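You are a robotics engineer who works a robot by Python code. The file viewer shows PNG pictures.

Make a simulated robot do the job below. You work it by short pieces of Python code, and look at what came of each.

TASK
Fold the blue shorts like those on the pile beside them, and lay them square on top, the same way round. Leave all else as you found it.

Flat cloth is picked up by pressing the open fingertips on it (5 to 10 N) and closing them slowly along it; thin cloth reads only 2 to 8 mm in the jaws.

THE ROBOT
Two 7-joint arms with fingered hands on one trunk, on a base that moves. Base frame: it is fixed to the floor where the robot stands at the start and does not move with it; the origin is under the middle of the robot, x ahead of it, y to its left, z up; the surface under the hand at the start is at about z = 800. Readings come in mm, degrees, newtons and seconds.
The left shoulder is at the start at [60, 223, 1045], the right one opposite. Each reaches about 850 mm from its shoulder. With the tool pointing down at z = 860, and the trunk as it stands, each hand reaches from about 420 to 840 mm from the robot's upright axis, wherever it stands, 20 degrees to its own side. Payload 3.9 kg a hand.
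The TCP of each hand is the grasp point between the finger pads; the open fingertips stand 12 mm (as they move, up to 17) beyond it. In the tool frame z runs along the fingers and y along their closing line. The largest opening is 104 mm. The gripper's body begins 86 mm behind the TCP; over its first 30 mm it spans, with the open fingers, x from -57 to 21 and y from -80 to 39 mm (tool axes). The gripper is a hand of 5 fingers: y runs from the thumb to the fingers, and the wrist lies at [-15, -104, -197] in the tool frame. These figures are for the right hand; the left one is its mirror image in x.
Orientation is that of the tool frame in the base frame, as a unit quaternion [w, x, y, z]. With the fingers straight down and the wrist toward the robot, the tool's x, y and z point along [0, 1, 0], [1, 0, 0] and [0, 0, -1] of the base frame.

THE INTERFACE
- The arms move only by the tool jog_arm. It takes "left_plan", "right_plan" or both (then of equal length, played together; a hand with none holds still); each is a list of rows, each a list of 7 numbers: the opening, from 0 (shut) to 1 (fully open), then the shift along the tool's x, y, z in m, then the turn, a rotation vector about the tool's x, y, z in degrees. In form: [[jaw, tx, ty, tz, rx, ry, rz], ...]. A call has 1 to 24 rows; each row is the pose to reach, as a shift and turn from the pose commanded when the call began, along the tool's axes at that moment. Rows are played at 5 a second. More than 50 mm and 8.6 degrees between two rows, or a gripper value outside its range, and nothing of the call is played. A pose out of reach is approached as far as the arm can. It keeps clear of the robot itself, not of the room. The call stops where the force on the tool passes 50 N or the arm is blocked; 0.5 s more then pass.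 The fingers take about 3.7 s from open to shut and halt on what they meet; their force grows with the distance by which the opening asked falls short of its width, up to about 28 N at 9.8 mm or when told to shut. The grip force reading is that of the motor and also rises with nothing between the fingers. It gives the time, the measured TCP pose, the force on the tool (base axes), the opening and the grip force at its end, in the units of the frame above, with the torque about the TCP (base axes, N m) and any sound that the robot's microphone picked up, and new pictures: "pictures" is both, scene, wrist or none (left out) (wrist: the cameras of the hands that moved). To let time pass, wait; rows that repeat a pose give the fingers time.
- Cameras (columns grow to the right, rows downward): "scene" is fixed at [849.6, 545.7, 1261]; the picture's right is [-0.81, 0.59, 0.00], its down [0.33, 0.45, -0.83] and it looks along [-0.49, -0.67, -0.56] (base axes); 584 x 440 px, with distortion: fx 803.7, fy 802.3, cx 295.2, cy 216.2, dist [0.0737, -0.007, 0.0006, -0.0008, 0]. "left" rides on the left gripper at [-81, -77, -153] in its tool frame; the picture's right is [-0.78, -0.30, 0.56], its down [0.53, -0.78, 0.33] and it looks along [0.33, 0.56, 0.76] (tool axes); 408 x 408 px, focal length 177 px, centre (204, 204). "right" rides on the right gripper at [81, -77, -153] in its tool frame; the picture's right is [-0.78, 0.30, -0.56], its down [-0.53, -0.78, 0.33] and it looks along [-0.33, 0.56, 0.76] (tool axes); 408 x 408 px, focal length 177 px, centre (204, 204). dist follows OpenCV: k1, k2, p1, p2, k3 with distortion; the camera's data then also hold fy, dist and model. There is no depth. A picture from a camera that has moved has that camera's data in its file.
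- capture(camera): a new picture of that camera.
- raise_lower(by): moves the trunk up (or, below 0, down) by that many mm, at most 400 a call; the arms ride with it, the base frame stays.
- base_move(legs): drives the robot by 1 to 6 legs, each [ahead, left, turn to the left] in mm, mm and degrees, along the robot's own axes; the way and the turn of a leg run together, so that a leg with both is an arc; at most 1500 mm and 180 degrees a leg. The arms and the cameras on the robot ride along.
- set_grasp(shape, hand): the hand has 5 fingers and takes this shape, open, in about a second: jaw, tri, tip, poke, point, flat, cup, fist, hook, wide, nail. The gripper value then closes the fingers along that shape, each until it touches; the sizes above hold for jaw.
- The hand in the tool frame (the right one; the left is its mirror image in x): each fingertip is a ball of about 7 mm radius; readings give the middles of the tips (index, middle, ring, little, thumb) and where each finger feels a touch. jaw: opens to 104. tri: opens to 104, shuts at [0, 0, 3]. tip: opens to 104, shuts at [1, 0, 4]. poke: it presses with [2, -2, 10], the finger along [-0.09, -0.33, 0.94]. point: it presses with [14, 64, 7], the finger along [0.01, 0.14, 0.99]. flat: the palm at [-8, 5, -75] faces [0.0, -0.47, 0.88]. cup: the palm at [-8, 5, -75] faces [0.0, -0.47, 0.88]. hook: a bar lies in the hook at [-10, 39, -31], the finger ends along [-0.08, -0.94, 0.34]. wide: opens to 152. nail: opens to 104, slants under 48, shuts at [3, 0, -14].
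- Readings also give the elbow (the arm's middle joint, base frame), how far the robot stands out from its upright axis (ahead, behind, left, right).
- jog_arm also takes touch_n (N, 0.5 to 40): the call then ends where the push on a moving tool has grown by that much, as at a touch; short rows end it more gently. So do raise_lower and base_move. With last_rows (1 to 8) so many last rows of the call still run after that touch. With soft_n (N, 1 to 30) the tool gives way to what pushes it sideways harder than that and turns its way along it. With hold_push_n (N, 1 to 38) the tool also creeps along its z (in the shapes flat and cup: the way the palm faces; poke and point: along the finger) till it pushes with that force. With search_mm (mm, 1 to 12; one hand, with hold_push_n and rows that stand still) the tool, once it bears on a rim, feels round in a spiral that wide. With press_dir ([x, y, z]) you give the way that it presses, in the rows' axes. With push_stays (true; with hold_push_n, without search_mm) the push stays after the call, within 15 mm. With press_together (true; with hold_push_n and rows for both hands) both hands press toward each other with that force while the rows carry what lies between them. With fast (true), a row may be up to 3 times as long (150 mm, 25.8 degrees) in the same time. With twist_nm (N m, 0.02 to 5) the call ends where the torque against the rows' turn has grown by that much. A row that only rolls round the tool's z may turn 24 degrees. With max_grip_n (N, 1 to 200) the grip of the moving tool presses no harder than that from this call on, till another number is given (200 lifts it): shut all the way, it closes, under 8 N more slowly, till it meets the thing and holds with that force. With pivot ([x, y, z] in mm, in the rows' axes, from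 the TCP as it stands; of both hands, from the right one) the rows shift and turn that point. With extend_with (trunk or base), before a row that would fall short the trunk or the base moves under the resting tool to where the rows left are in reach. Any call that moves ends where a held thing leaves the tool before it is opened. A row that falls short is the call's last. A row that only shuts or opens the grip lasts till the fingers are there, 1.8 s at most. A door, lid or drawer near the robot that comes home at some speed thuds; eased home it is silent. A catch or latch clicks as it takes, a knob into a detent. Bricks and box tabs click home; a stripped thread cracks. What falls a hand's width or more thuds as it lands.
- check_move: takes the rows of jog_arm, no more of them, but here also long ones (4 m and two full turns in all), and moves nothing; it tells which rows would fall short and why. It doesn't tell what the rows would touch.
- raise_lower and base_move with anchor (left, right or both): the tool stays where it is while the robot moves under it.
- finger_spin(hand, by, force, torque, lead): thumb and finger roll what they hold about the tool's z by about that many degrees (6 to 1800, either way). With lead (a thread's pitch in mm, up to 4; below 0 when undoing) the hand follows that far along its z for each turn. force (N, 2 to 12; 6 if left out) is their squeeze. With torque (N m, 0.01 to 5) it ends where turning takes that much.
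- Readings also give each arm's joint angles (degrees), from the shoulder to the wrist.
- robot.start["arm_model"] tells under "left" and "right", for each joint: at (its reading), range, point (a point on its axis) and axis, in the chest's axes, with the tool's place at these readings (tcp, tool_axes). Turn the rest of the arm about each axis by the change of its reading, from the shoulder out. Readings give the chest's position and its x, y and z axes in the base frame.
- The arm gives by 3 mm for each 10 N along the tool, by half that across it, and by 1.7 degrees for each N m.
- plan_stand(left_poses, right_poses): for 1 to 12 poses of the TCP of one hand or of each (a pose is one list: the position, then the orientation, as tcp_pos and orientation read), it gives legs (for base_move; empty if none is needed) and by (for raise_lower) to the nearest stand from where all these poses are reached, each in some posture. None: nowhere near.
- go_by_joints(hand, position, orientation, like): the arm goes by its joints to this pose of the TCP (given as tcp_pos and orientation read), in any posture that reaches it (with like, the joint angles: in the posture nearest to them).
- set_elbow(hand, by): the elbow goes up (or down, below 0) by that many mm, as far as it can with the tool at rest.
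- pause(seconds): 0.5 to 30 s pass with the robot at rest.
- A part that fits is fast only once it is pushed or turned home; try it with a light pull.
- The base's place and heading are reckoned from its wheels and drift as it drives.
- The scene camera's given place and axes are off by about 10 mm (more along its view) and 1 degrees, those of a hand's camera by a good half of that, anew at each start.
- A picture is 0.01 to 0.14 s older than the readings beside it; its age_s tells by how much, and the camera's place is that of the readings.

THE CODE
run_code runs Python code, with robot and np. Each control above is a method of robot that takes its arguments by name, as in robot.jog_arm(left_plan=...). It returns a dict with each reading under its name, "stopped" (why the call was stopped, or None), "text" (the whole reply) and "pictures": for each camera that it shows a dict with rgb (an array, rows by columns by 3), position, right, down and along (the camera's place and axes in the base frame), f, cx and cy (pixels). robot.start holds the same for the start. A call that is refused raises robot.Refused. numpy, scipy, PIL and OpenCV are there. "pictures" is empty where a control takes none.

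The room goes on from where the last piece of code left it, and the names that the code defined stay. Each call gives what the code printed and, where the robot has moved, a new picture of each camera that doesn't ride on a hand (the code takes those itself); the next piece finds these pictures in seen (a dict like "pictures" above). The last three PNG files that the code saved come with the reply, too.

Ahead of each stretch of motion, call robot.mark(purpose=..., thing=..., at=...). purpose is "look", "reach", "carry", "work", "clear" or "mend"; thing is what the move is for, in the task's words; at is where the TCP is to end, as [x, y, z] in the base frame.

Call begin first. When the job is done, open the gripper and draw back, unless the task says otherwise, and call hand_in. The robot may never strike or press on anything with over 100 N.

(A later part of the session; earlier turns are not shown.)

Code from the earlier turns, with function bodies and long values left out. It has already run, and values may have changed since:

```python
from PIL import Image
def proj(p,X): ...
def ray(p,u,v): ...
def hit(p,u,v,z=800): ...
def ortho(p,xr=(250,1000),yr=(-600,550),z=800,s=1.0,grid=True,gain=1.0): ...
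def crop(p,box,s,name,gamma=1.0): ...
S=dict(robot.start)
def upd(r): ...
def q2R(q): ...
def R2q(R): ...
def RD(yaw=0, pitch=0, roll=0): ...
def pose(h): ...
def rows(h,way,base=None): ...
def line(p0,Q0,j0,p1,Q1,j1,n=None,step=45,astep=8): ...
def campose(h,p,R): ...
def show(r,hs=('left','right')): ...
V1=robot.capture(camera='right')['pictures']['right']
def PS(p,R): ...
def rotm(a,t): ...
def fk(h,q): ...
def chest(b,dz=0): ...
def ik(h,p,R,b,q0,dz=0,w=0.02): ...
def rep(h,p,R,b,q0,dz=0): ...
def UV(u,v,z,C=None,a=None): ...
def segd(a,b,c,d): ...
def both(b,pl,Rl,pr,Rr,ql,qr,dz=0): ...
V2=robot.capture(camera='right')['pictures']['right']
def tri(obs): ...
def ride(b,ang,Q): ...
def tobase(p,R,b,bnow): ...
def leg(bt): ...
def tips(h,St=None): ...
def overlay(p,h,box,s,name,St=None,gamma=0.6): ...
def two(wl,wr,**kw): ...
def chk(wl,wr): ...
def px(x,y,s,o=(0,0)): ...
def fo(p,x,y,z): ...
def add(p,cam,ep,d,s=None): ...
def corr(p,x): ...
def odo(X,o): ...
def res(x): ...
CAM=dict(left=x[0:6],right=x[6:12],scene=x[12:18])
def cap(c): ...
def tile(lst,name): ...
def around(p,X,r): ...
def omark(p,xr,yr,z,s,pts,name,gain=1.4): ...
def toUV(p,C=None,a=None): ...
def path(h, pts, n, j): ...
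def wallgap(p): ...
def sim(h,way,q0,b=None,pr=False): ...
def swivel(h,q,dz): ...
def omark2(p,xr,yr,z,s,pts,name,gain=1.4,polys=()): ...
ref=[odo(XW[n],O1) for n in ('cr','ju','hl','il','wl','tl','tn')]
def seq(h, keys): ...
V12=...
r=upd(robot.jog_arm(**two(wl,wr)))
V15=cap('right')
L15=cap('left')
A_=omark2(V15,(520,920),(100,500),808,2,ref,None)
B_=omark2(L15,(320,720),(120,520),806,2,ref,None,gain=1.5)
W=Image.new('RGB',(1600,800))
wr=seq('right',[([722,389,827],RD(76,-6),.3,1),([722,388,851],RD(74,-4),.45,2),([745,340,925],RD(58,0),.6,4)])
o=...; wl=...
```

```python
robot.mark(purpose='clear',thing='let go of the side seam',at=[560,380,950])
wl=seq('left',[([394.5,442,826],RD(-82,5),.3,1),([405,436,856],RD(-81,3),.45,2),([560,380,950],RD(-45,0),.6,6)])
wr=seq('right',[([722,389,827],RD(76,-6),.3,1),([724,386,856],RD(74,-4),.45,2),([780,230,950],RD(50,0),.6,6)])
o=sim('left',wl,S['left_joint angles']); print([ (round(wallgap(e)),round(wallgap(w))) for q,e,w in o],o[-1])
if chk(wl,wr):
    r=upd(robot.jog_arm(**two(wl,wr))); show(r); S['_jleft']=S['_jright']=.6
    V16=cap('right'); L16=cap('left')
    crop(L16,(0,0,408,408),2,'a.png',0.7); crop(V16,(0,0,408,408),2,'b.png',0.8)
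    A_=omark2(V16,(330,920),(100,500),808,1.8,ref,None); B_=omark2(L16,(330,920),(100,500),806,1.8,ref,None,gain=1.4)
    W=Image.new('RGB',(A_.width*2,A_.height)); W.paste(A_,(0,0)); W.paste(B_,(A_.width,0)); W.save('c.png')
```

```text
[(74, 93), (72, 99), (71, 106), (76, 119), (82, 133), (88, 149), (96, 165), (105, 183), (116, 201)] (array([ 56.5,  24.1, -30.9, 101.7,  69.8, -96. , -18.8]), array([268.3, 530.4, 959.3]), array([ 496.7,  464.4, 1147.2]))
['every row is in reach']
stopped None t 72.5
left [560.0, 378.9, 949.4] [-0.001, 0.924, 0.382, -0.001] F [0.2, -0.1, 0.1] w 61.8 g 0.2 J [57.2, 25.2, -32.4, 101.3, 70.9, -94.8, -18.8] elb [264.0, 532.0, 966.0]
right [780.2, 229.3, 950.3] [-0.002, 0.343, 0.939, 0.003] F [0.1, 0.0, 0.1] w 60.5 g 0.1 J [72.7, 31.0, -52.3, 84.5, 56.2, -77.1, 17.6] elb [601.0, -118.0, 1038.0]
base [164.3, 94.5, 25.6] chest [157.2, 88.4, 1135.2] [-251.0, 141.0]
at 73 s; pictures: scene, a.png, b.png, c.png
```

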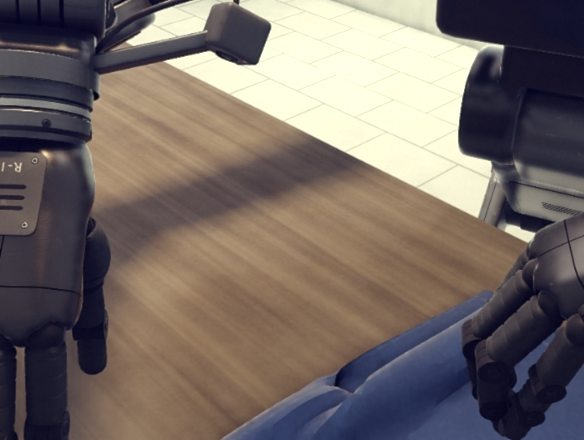

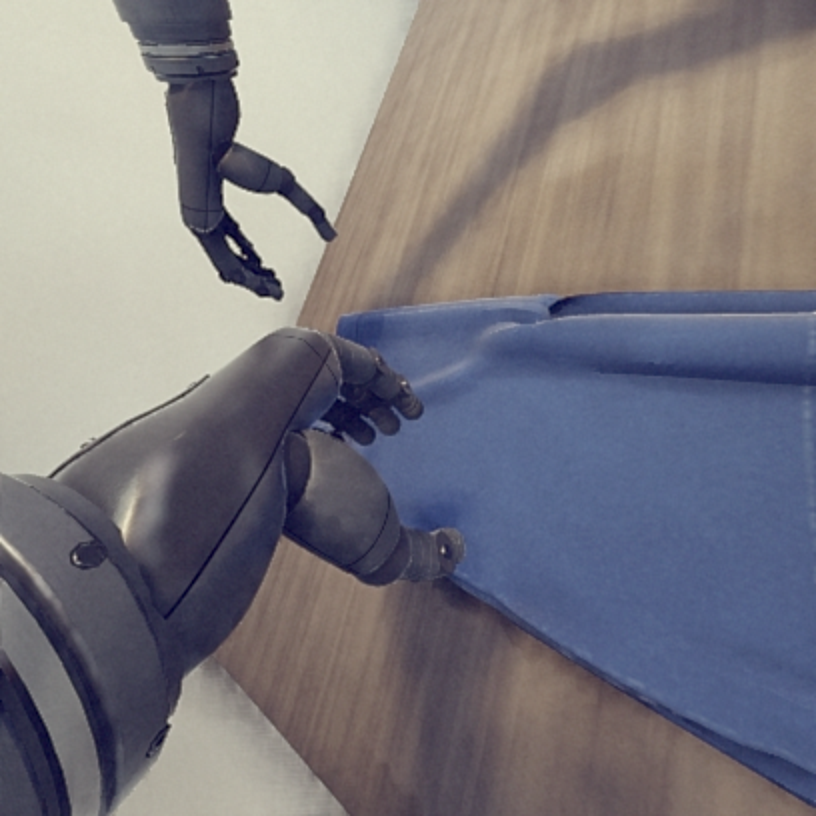

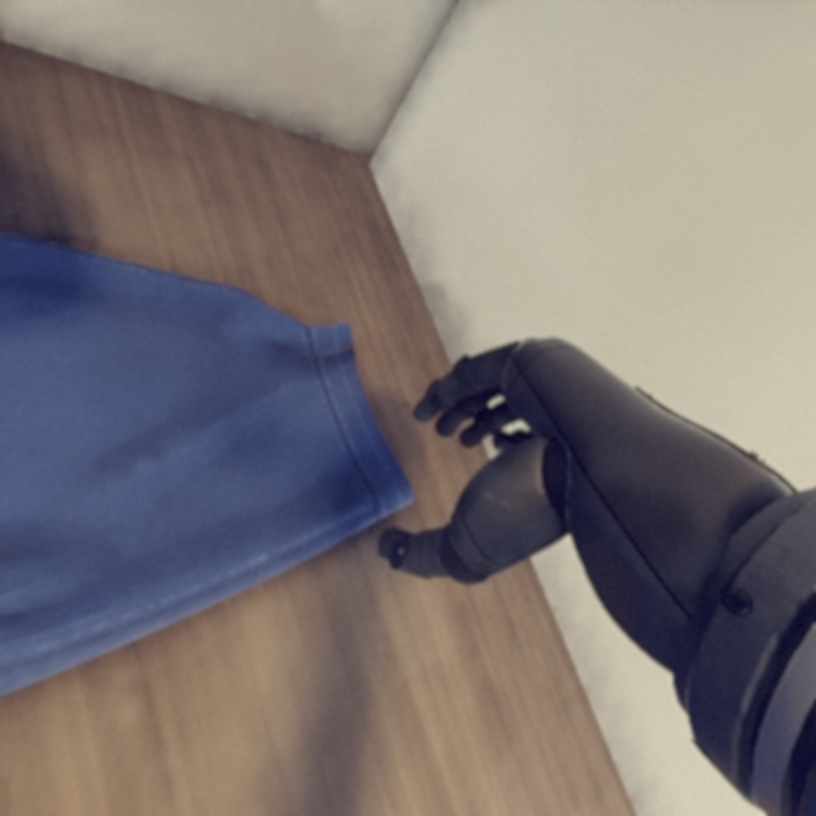

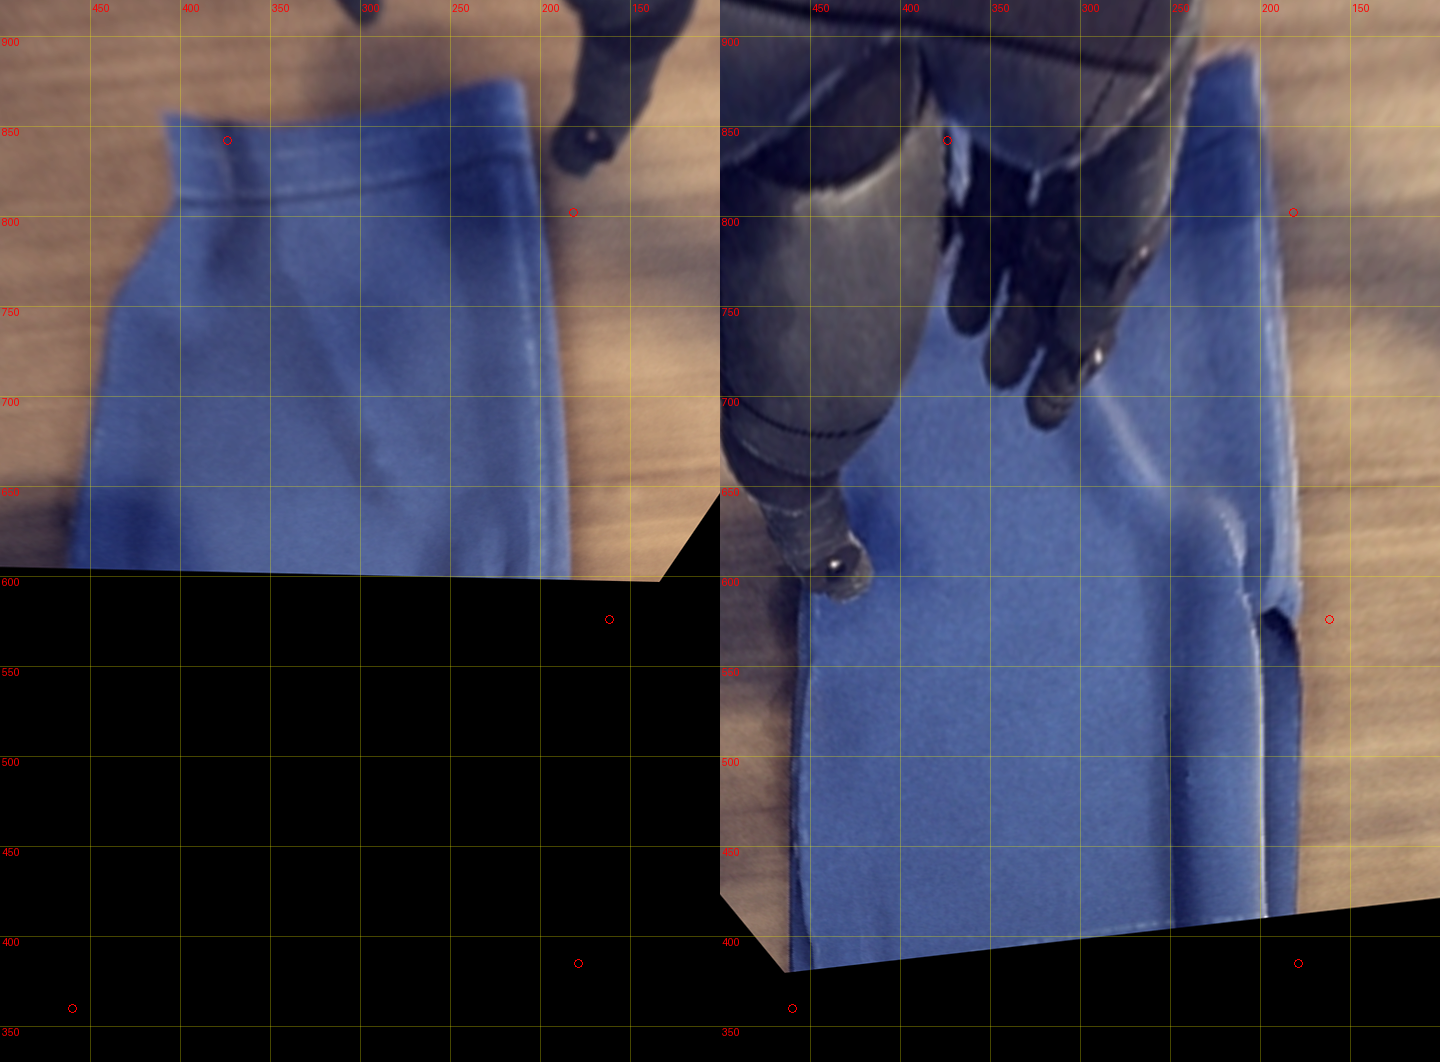

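```python
print('right top',tri([(V16,fo(V16,876,213,808)),(L16,fo(L16,892,205,806)),(V12,fo(V12,876,202,808))]),tri([(V16,fo(V16,876,213,808)),(L16,fo(L16,892,205,806))]))
for z in (810,820,830): print(z,hit(V16,*fo(V16,857,410,808),z),hit(V16,*fo(V16,808,404,808),z),hit(V16,*fo(V16,876,213,808),z))
crop(V16,(120,140,220,280),8,'a.png',0.8); crop(L16,(160,135,320,215),8,'b.png',0.8)
V1c=corr(V1,CAM['right']); V2c=corr(V2,CAM['right'])
ortho(V1c,(450,830),(-800,-400),z=838,s=2.5,gain=1.4).save('c.png')
```

```text
right top [864.  212.1 825. ] [866.  214.3 822.8]
810 [855.6 408.7 810. ] [807.  402.8 810. ] [874.5 213.1 810. ]
820 [849.  402.4 820. ] [802.  396.6 820. ] [867.2 213.4 820. ]
830 [842.3 396.  830. ] [797.  390.5 830. ] [859.9 213.7 830. ]
at 73 s; pictures: a.png, b.png, c.png
```

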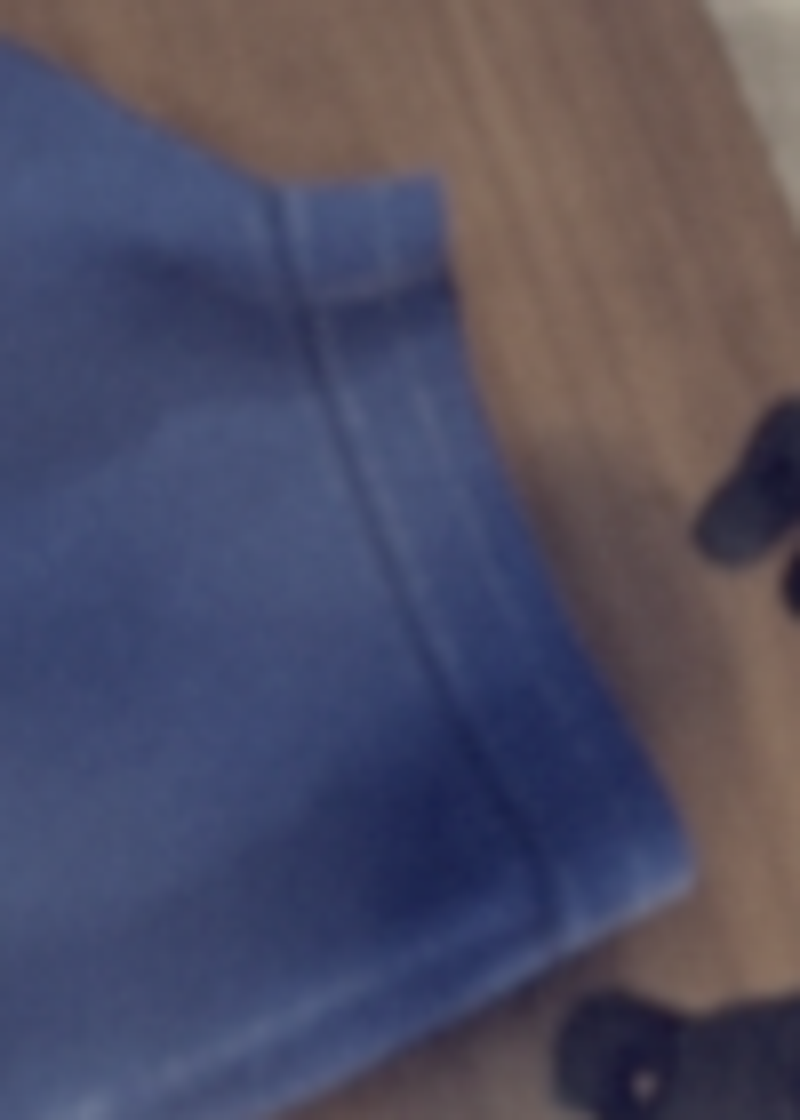

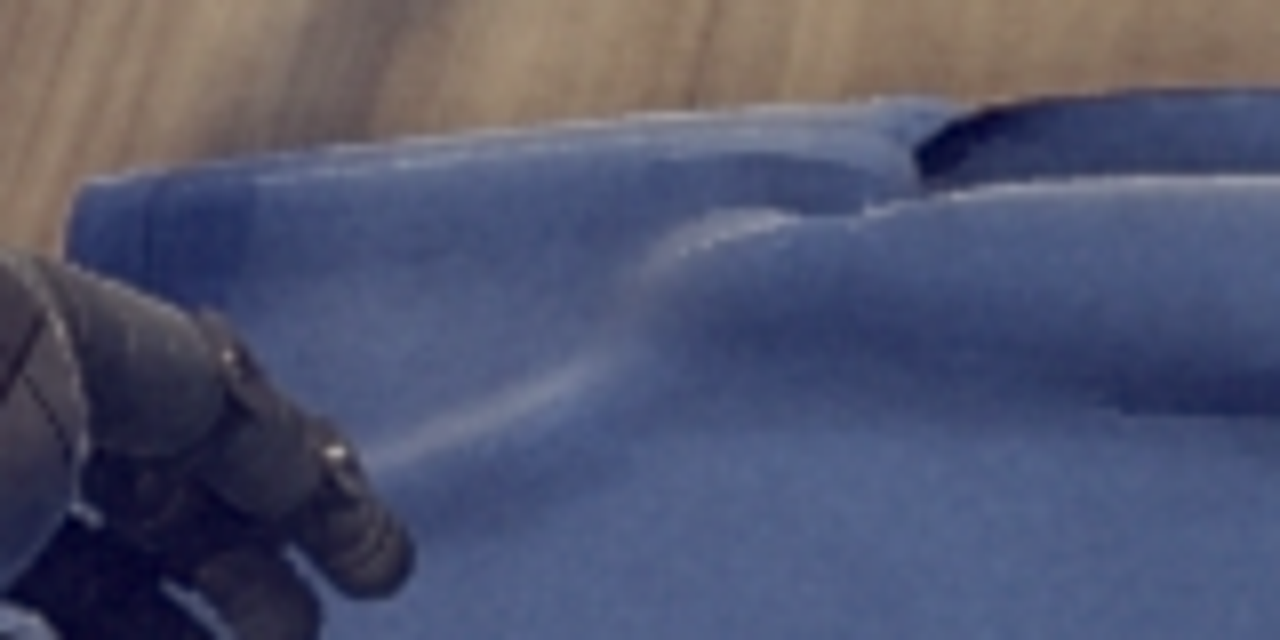

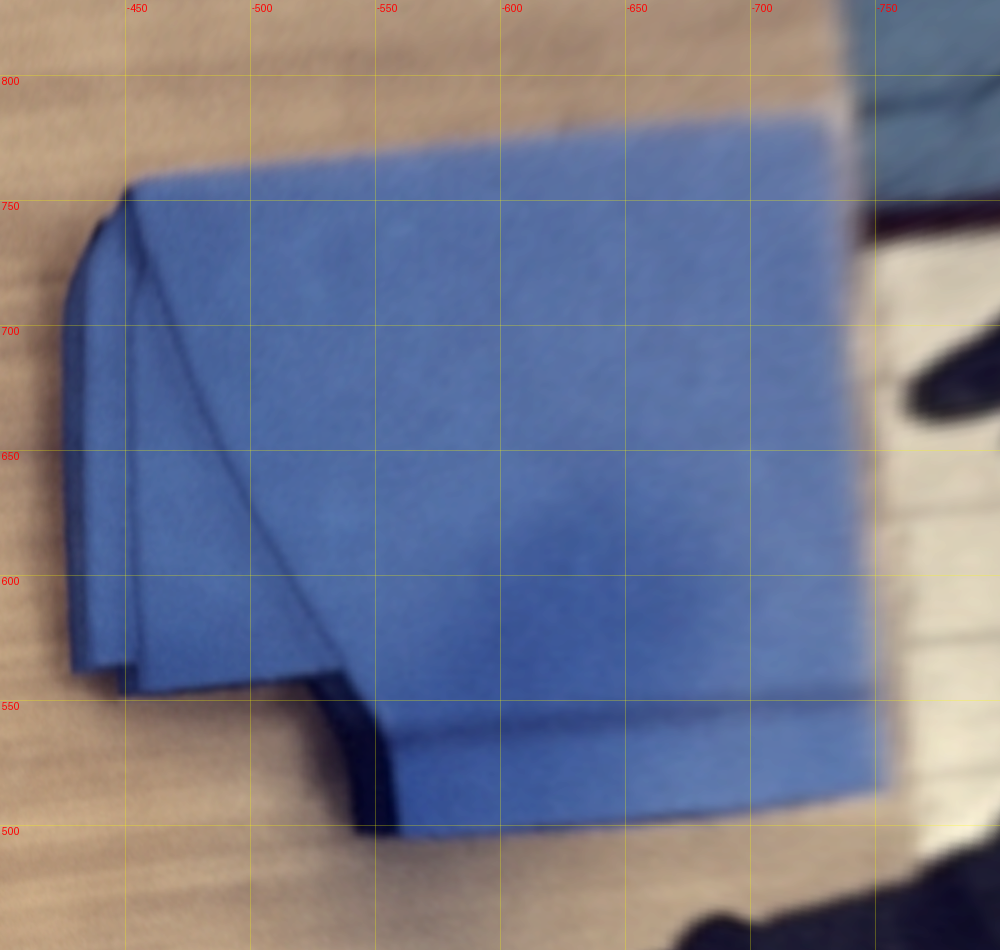

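```python
b3=(205,40,14); b4=(-50,20,8)
bn=S['robot x, y, heading']
def fromb(h,b):
    p,R=pose(h); return tobase(p,R,S['robot x, y, heading'],b)
def run(h,q,b,pts,n=4):
    print(h,b)
    for (p0,Ra),(p1,Rb) in zip(pts[:-1],pts[1:]):
        o=sim(h,line(p0,Ra,0,p1,Rb,0,n=n),q,b); q=o[-1][0]
        print('  ',np.round(p1),np.round(q).astype(int),'elb',np.round(o[-1][1]),'gap %.0f'%min(wallgap(e) for _,e,_ in o))
    return q
Lk=[([818,358,812],RD(-15,0)),([790,364,812],RD(-15,0)),([710,357,945],RD(-15,0)),([585,346,1000],RD(-15,8)),([450,334,945],RD(-15,15)),([360,326,830],RD(-15,20))]
Rk=[([822,219,812],RD(55,0)),([825,225,812],RD(55,0)),([735,217,955],RD(50,0)),([595,205,1015],RD(45,8)),([445,192,955],RD(40,15)),([345,183,830],RD(38,20))]
for h,K in (('left',Lk),('right',Rk)):
    q=run(h,S[h+'_joint angles'],b3,[fromb(h,b3)]+K[:4])
    for t in np.linspace(0,1,6)[1:]:
        bb=np.array(b3)+(np.array(b4)-b3)*t; q=sim(h,[(*K[3],0)],q,tuple(bb))[-1][0]
    run(h,q,b4,K[3:])
def chk_at(b,wl,wr):
    bn=S['robot x, y, heading']; f=lambda w:[(*tobase(p,R,b,bn),j) for p,R,j in w]
    return chk(f(wl),f(wr))
chk_at(b3,[([818,358,870],RD(-15,0),.62),(*Lk[0],.62)]+[(*k,0) for k in Lk[1:4]],[([822,219,870],RD(55,0),.58),(*Rk[0],.58)]+[(*k,0) for k in Rk[1:4]])
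chk_at(b4,[(*k,0) for k in Lk[3:]],[(*k,0) for k in Rk[3:]])
```

```text
left (205, 40, 14)
   [818 358 812] [ 59  17 -34  59  44 -66 -11] elb [422. 410. 961.] gap 207
   [790 364 812] [ 54  21 -33  68  44 -69  -9] elb [398. 427. 945.] gap 229
   [710 357 945] [ 56  30 -28  96  50 -91   5] elb [377. 472. 968.] gap 183
   [ 585  346 1000] [ 45  42 -13 128  59 -97  18] elb [300. 515. 955.] gap 134
left (-50, 20, 8)
   [450 334 945] [ 38  41 -15 112  49 -76   8] elb [ 76. 476. 933.] gap 153
   [360 326 830] [  1  44  -5 125  41 -52   6] elb [-73. 471. 894.] gap 142
right (205, 40, 14)
   [822 219 812] [ 69   6 -61  54  55 -57  -1] elb [ 585. -111.  998.] gap 782
   [825 225 812] [ 69   4 -61  52  55 -57  -2] elb [ 584. -103. 1001.] gap 774
   [735 217 955] [ 75  12 -59  86  51 -81  26] elb [ 603. -142. 1036.] gap 794
   [ 595  205 1015] [  76   12  -59  119   43 -100   54] elb [ 604. -141. 1038.] gap 813
right (-50, 20, 8)
   [445 192 955] [ 70  11 -65 102  31 -77  45] elb [ 316. -197. 1004.] gap 800
   [345 183 830] [ 51  14 -79 115   1 -76  61] elb [ 256. -225.  912.] gap 852
['every row is in reach']
['every row is in reach']
at 73 s; pictures: scene
```

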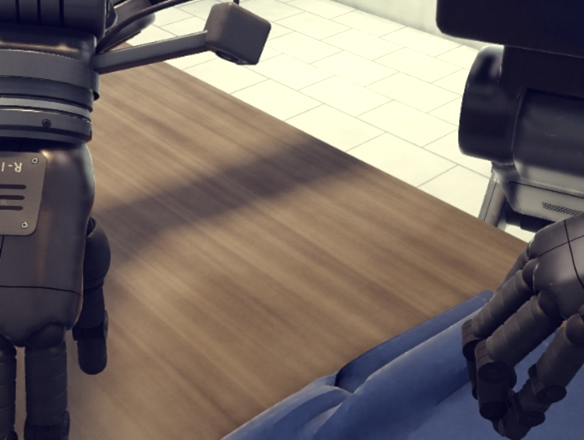

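```python
robot.mark(purpose='reach',thing='the waistband of the blue shorts',at=[818,358,862])
r=upd(robot.base_move(legs=[leg(b3)])); show(r)
if r['stopped'] is None:
    V17=cap('right'); L17=cap('left')
    wl=path('left',[([818,360,865],RD(-15,0))],7,.62); wr=path('right',[([822,217,865],RD(55,0))],7,.58)
    if chk(wl,wr):
        r=upd(robot.jog_arm(**two(wl,wr))); show(r)
        V18=cap('right'); L18=cap('left')
        A_=omark2(V18,(700,930),(140,440),815,2.6,tips('right'),None); B_=omark2(L18,(700,930),(140,440),812,2.6,tips('left'),None,gain=1.4)
        W=Image.new('RGB',(A_.width*2,A_.height)); W.paste(A_,(0,0)); W.paste(B_,(A_.width,0)); W.save('c.png')
        crop(L18,(0,0,408,408),2,'a.png',0.7); crop(V18,(0,0,408,408),2,'b.png',0.8)
```

```text
stopped None t 74.1
left [649.8, 240.3, 949.4] [-0.001, 0.958, 0.288, -0.001] F [0.3, -0.1, 0.2] w 61.8 g 0.1 J [57.3, 25.2, -32.5, 101.2, 70.9, -94.8, -18.8] elb [389.0, 449.0, 966.0]
right [836.2, 50.3, 950.1] [0.001, 0.434, 0.901, 0.002] F [0.0, 0.0, 0.1] w 60.5 g 0.2 J [72.8, 30.9, -52.4, 84.4, 56.1, -77.3, 17.5] elb [592.0, -253.0, 1039.0]
base [206.4, 39.3, 14.3] chest [197.6, 34.7, 1135.2] [-250.0, 141.0]
['every row is in reach']
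stopped None t 76.2
left [816.7, 361.8, 864.6] [-0.001, 0.794, 0.608, -0.001] F [0.1, 0.0, 0.0] w 63.5 g 0.1 J [63.2, 17.8, -34.0, 61.4, 45.9, -71.8, -9.6] elb [426.0, 417.0, 985.0]
right [820.8, 218.3, 865.1] [0.0, 0.301, 0.954, -0.001] F [-0.3, 0.1, 0.1] w 60.2 g 0.1 J [71.9, 6.9, -58.1, 58.7, 54.6, -63.9, 1.4] elb [591.0, -117.0, 1019.0]
base [206.4, 39.3, 14.3] chest [197.5, 36.7, 1135.2] [-250.0, 141.0]
at 76 s; pictures: scene, c.png, a.png, b.png
```

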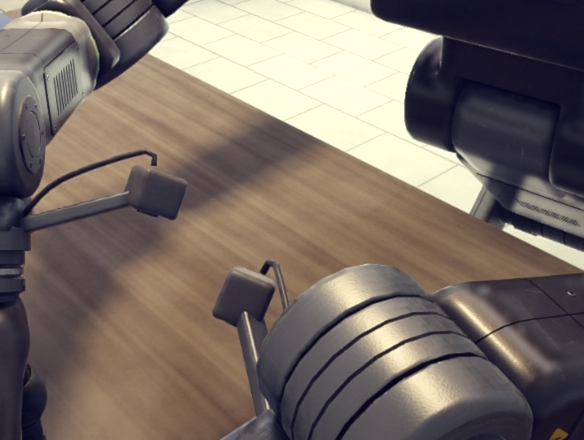

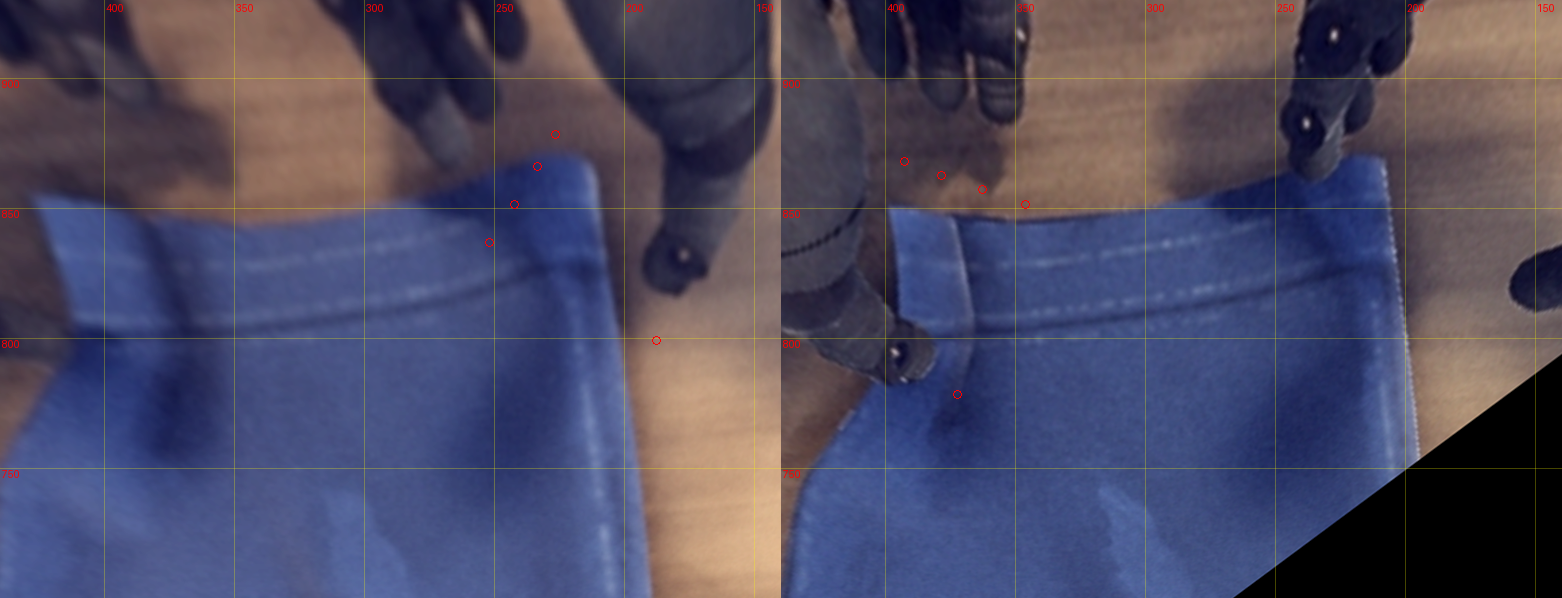

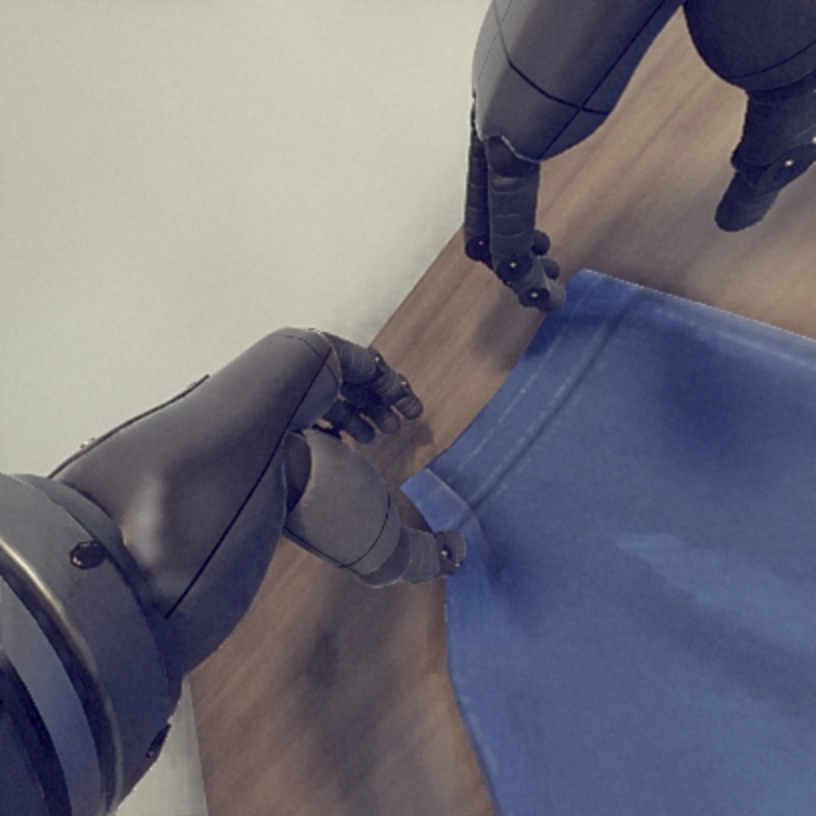

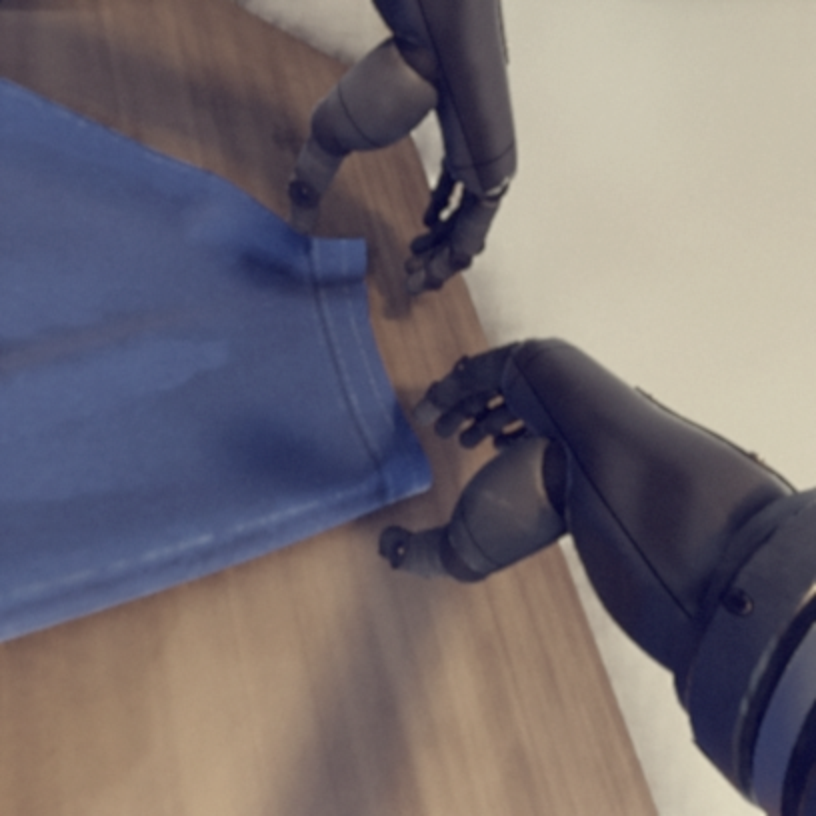

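```python
for n,a,b in [('left top',(366,240),(401,487)),('left band bottom',(312,238),(441,534)),('seam top',(367,275),(428,468)),('seam band',(318,281),(470,509)),('right top',(430,486),(586,270))]:
    print(n,tri([(V18,px(*a,2)),(L18,px(*b,2))]))
A_=omark2(L17,(330,930),(100,500),808,1.8,[],None); B_=omark2(V17,(330,930),(100,500),808,1.8,[],None,gain=1.4)
W=Image.new('RGB',(A_.width*2,A_.height)); W.paste(A_,(0,0)); W.paste(B_,(A_.width,0)); W.save('c.png')
crop(L18,(185,215,265,295),10,'a.png',0.7)
```

```text
left top [821.6 376.8 859.3]
left band bottom [789.4 376.2 848.8]
seam top [828.2 363.  842.6]
seam band [798.3 361.7 827.3]
right top [860.4 212.9 821.7]
at 76 s; pictures: c.png, a.png
```

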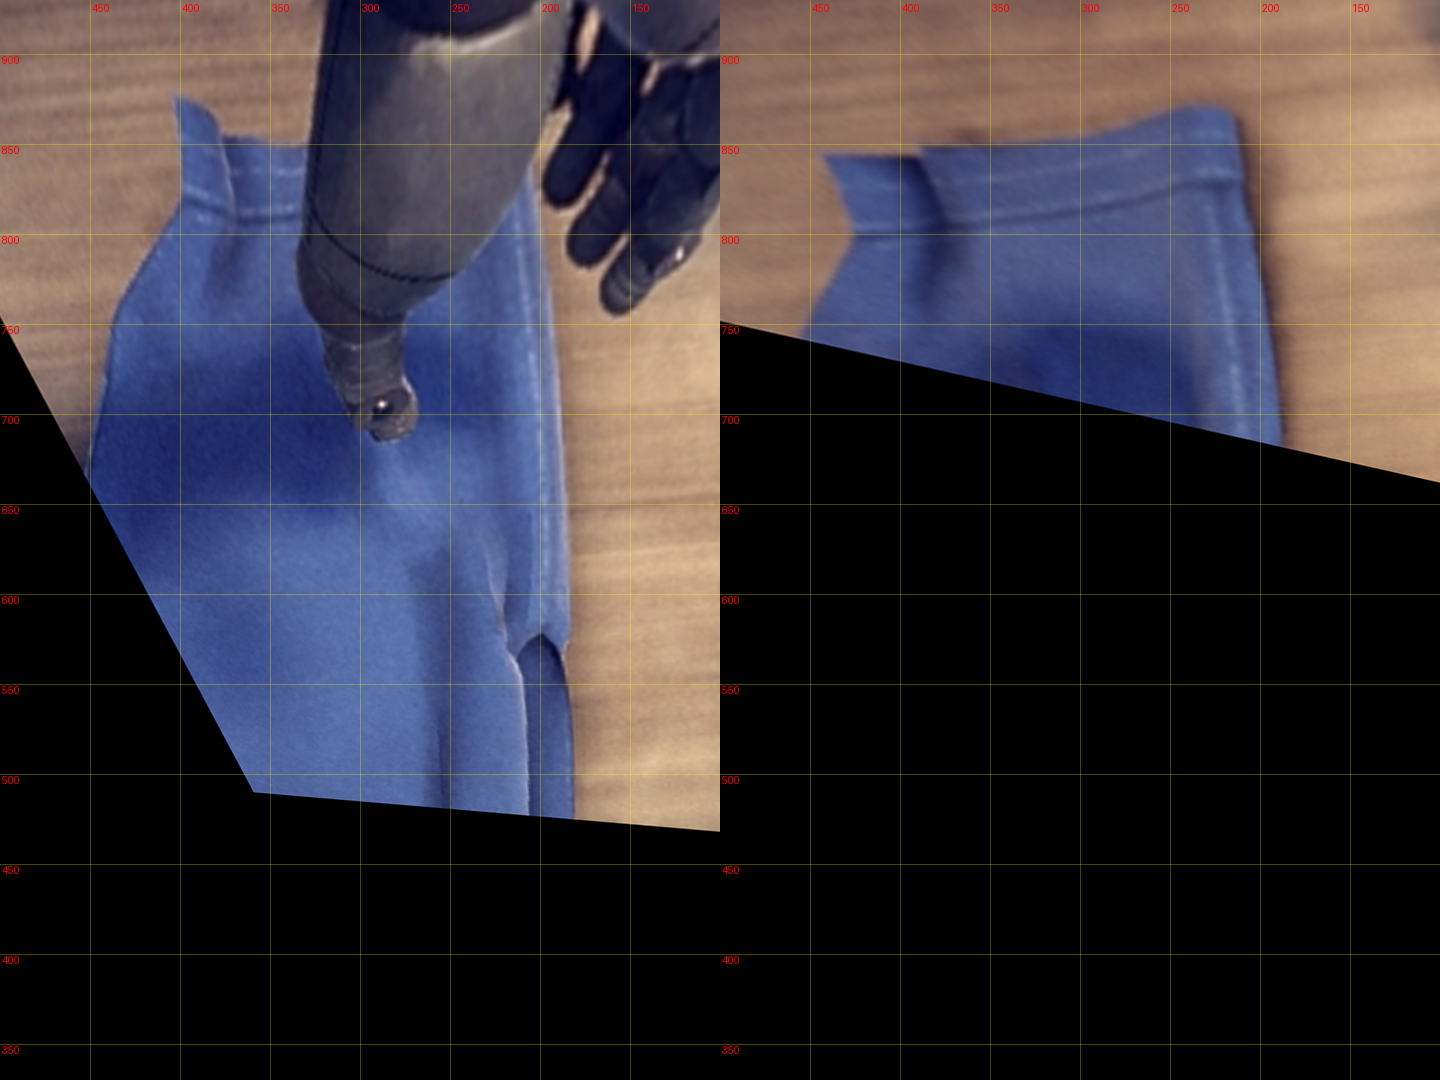

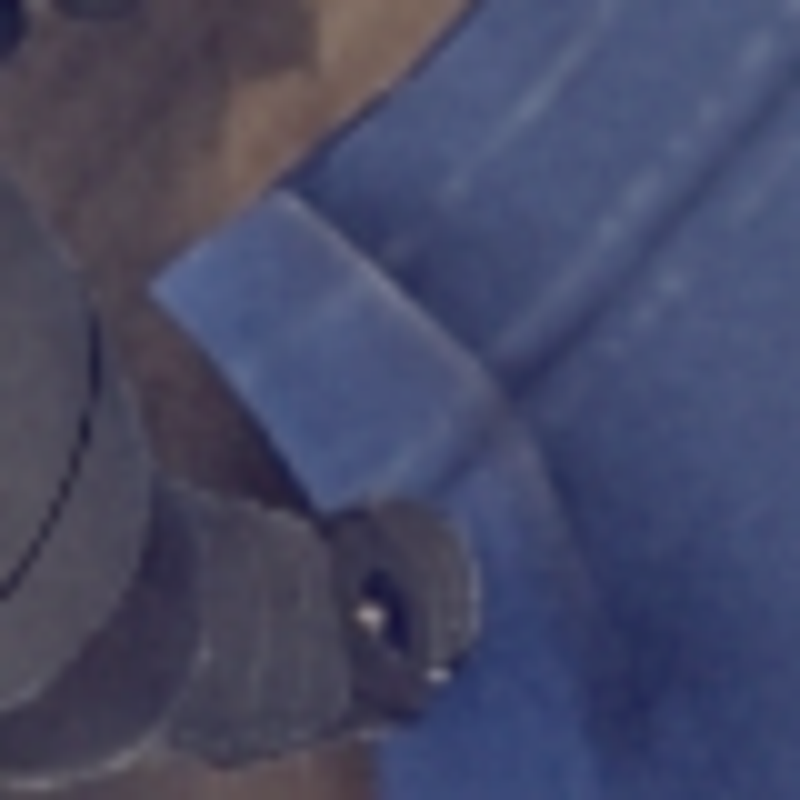

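```python
robot.mark(purpose='mend',thing='even out the upper half of the blue shorts',at=[690,203,815.5])
wr=seq('right',[([740,212,862],RD(70,1),.5,2),([692,210,845],RD(84,2),.45,2),([692,210,815.5],RD(86,2),.45,2),([691,202,815.5],RD(86,1),0,9)])
if chk(None,wr):
    r=upd(robot.jog_arm(**two(None,wr))); show(r); S['_jright']=0
    V19=cap('right'); L19=cap('left')
    A_=omark2(V19,(550,930),(130,480),812,2.2,[],None); B_=omark2(L19,(550,930),(130,480),812,2.2,[],None,gain=1.4)
    W=Image.new('RGB',(A_.width*2,A_.height)); W.paste(A_,(0,0)); W.paste(B_,(A_.width,0)); W.save('c.png')
    crop(L19,(0,0,408,408),2,'a.png',0.7); crop(V19,(0,0,408,408),2,'b.png',0.8)
```

```text
['every row is in reach']
stopped None t 79.7
left [816.6, 361.9, 864.4] [-0.001, 0.794, 0.608, -0.001] F [0.0, 0.1, -0.1] w 63.5 g 0.0 J [63.2, 17.8, -34.0, 61.3, 45.9, -71.7, -9.7] elb [426.0, 417.0, 985.0]
right [691.9, 202.7, 816.8] [0.0, 0.035, 0.999, 0.009] F [0.1, 1.5, 2.8] w 8.8 g 27.9 J [61.0, 16.8, -61.2, 82.4, 67.5, -64.9, -19.3] elb [571.0, -179.0, 967.0]
base [206.4, 39.4, 14.3] chest [197.0, 36.6, 1135.1] [-250.0, 141.0]
at 80 s; pictures: scene, c.png, a.png, b.png
```

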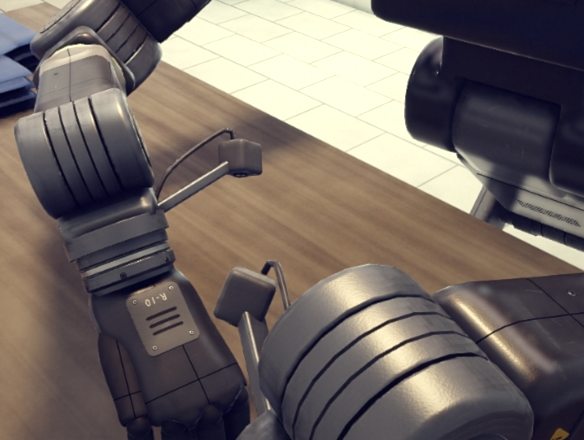

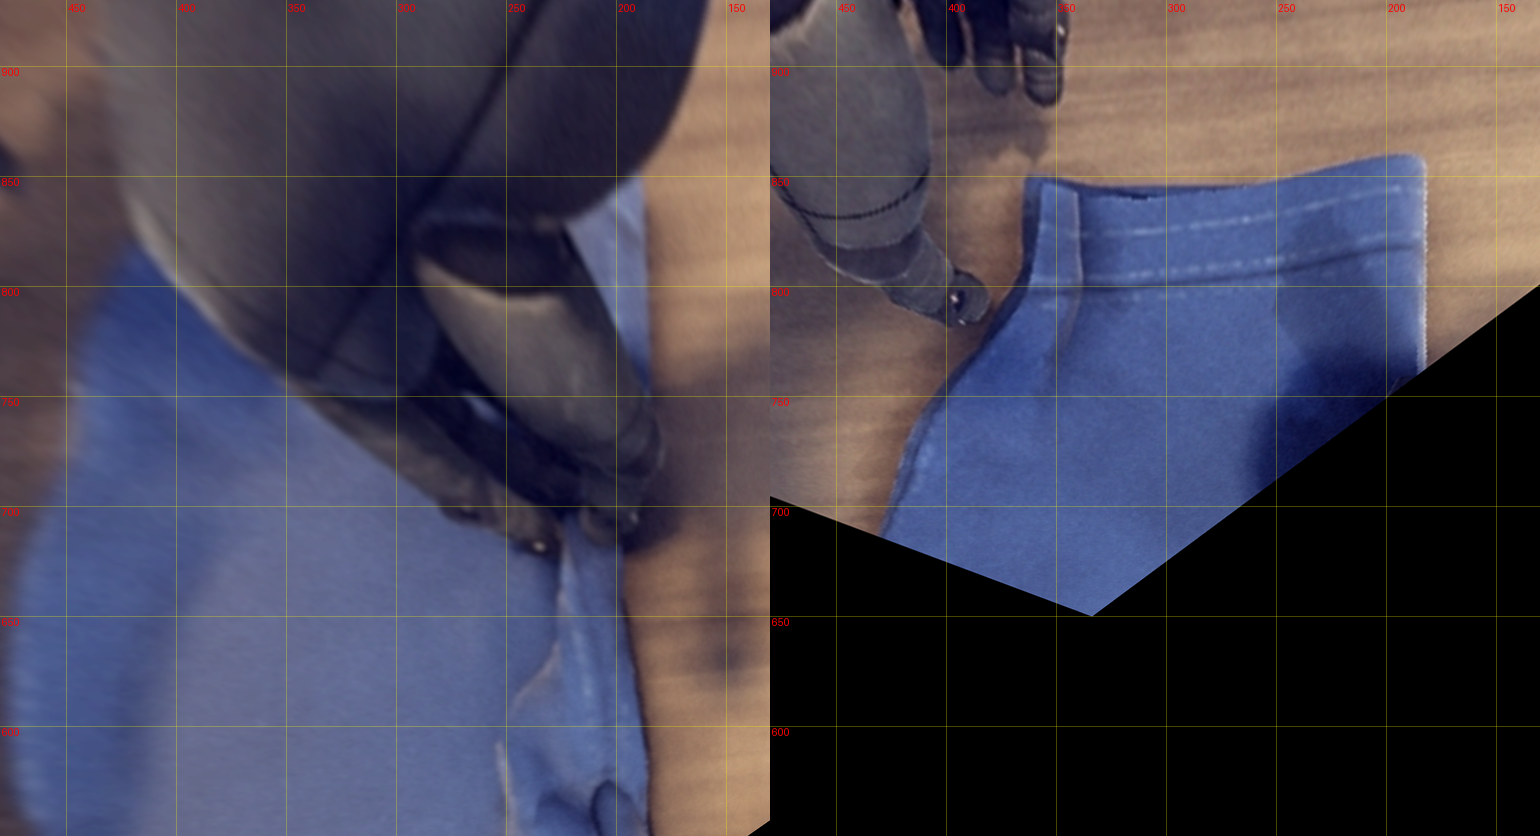

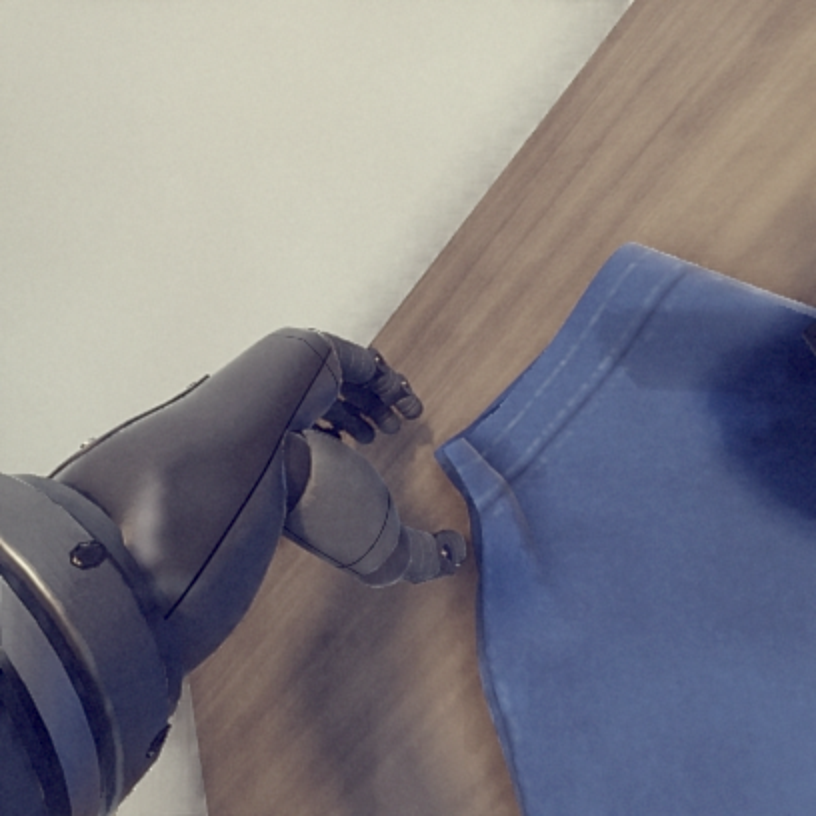

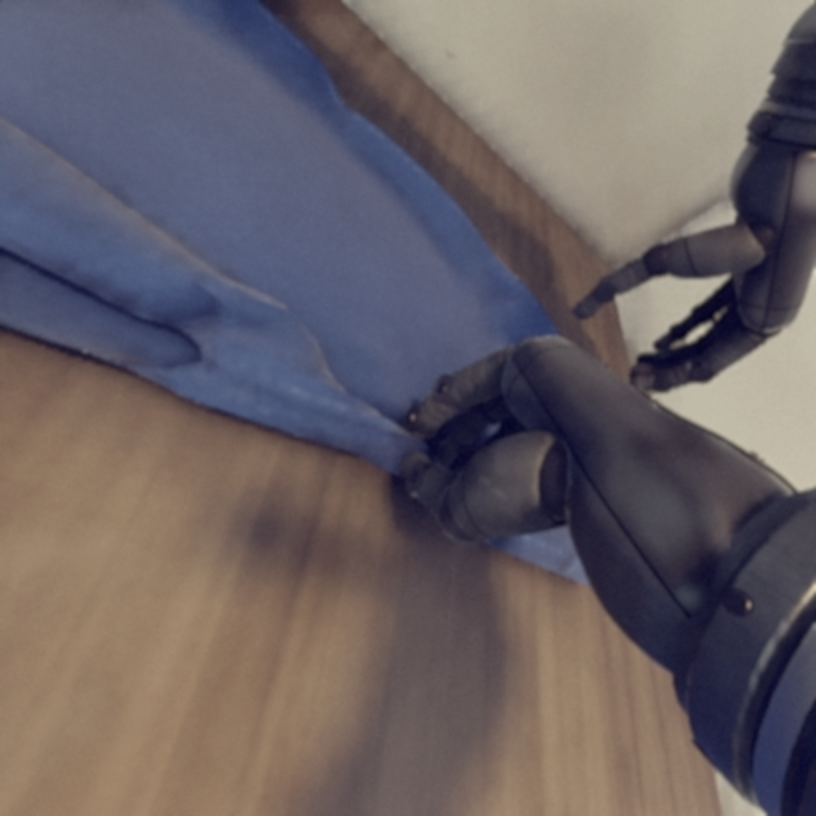

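```python
robot.mark(purpose='reach',thing='the waistband of the blue shorts',at=[815,195,865])
wr=seq('right',[([691,199,822],RD(86,3),.25,1),([695,194,850],RD(82,2),.4,2),([815,195,868],RD(55,0),.58,5)])
wl=seq('left',[([816,345,865],RD(-15,0),.62,8)])
if chk(wl,wr):
    r=upd(robot.jog_arm(**two(wl,wr))); show(r); S['_jright']=.58; S['_jleft']=.62
    V20=cap('right'); L20=cap('left')
    A_=omark2(V20,(620,930),(130,450),815,2.4,tips('right'),None); B_=omark2(L20,(620,930),(130,450),812,2.4,tips('left'),None,gain=1.4)
    W=Image.new('RGB',(A_.width*2,A_.height)); W.paste(A_,(0,0)); W.paste(B_,(A_.width,0)); W.save('c.png')
    crop(L20,(0,0,408,408),2,'a.png',0.7); crop(V20,(0,0,408,408),2,'b.png',0.8)
```

```text
['every row is in reach']
stopped None t 82.7
left [816.8, 345.2, 865.3] [0.002, 0.791, 0.612, 0.0] F [0.1, 0.0, -0.1] w 63.5 g 0.0 J [62.4, 17.0, -34.5, 63.6, 44.5, -72.0, -6.7] elb [426.0, 412.0, 980.0]
right [815.0, 194.1, 866.6] [-0.001, 0.299, 0.954, -0.001] F [-0.1, 0.0, 0.1] w 59.5 g 0.0 J [70.7, 11.8, -58.6, 65.5, 55.7, -65.1, 3.1] elb [593.0, -145.0, 1013.0]
base [206.4, 39.4, 14.3] chest [197.6, 36.5, 1135.1] [-250.0, 141.0]
at 83 s; pictures: scene, c.png, a.png, b.png
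```

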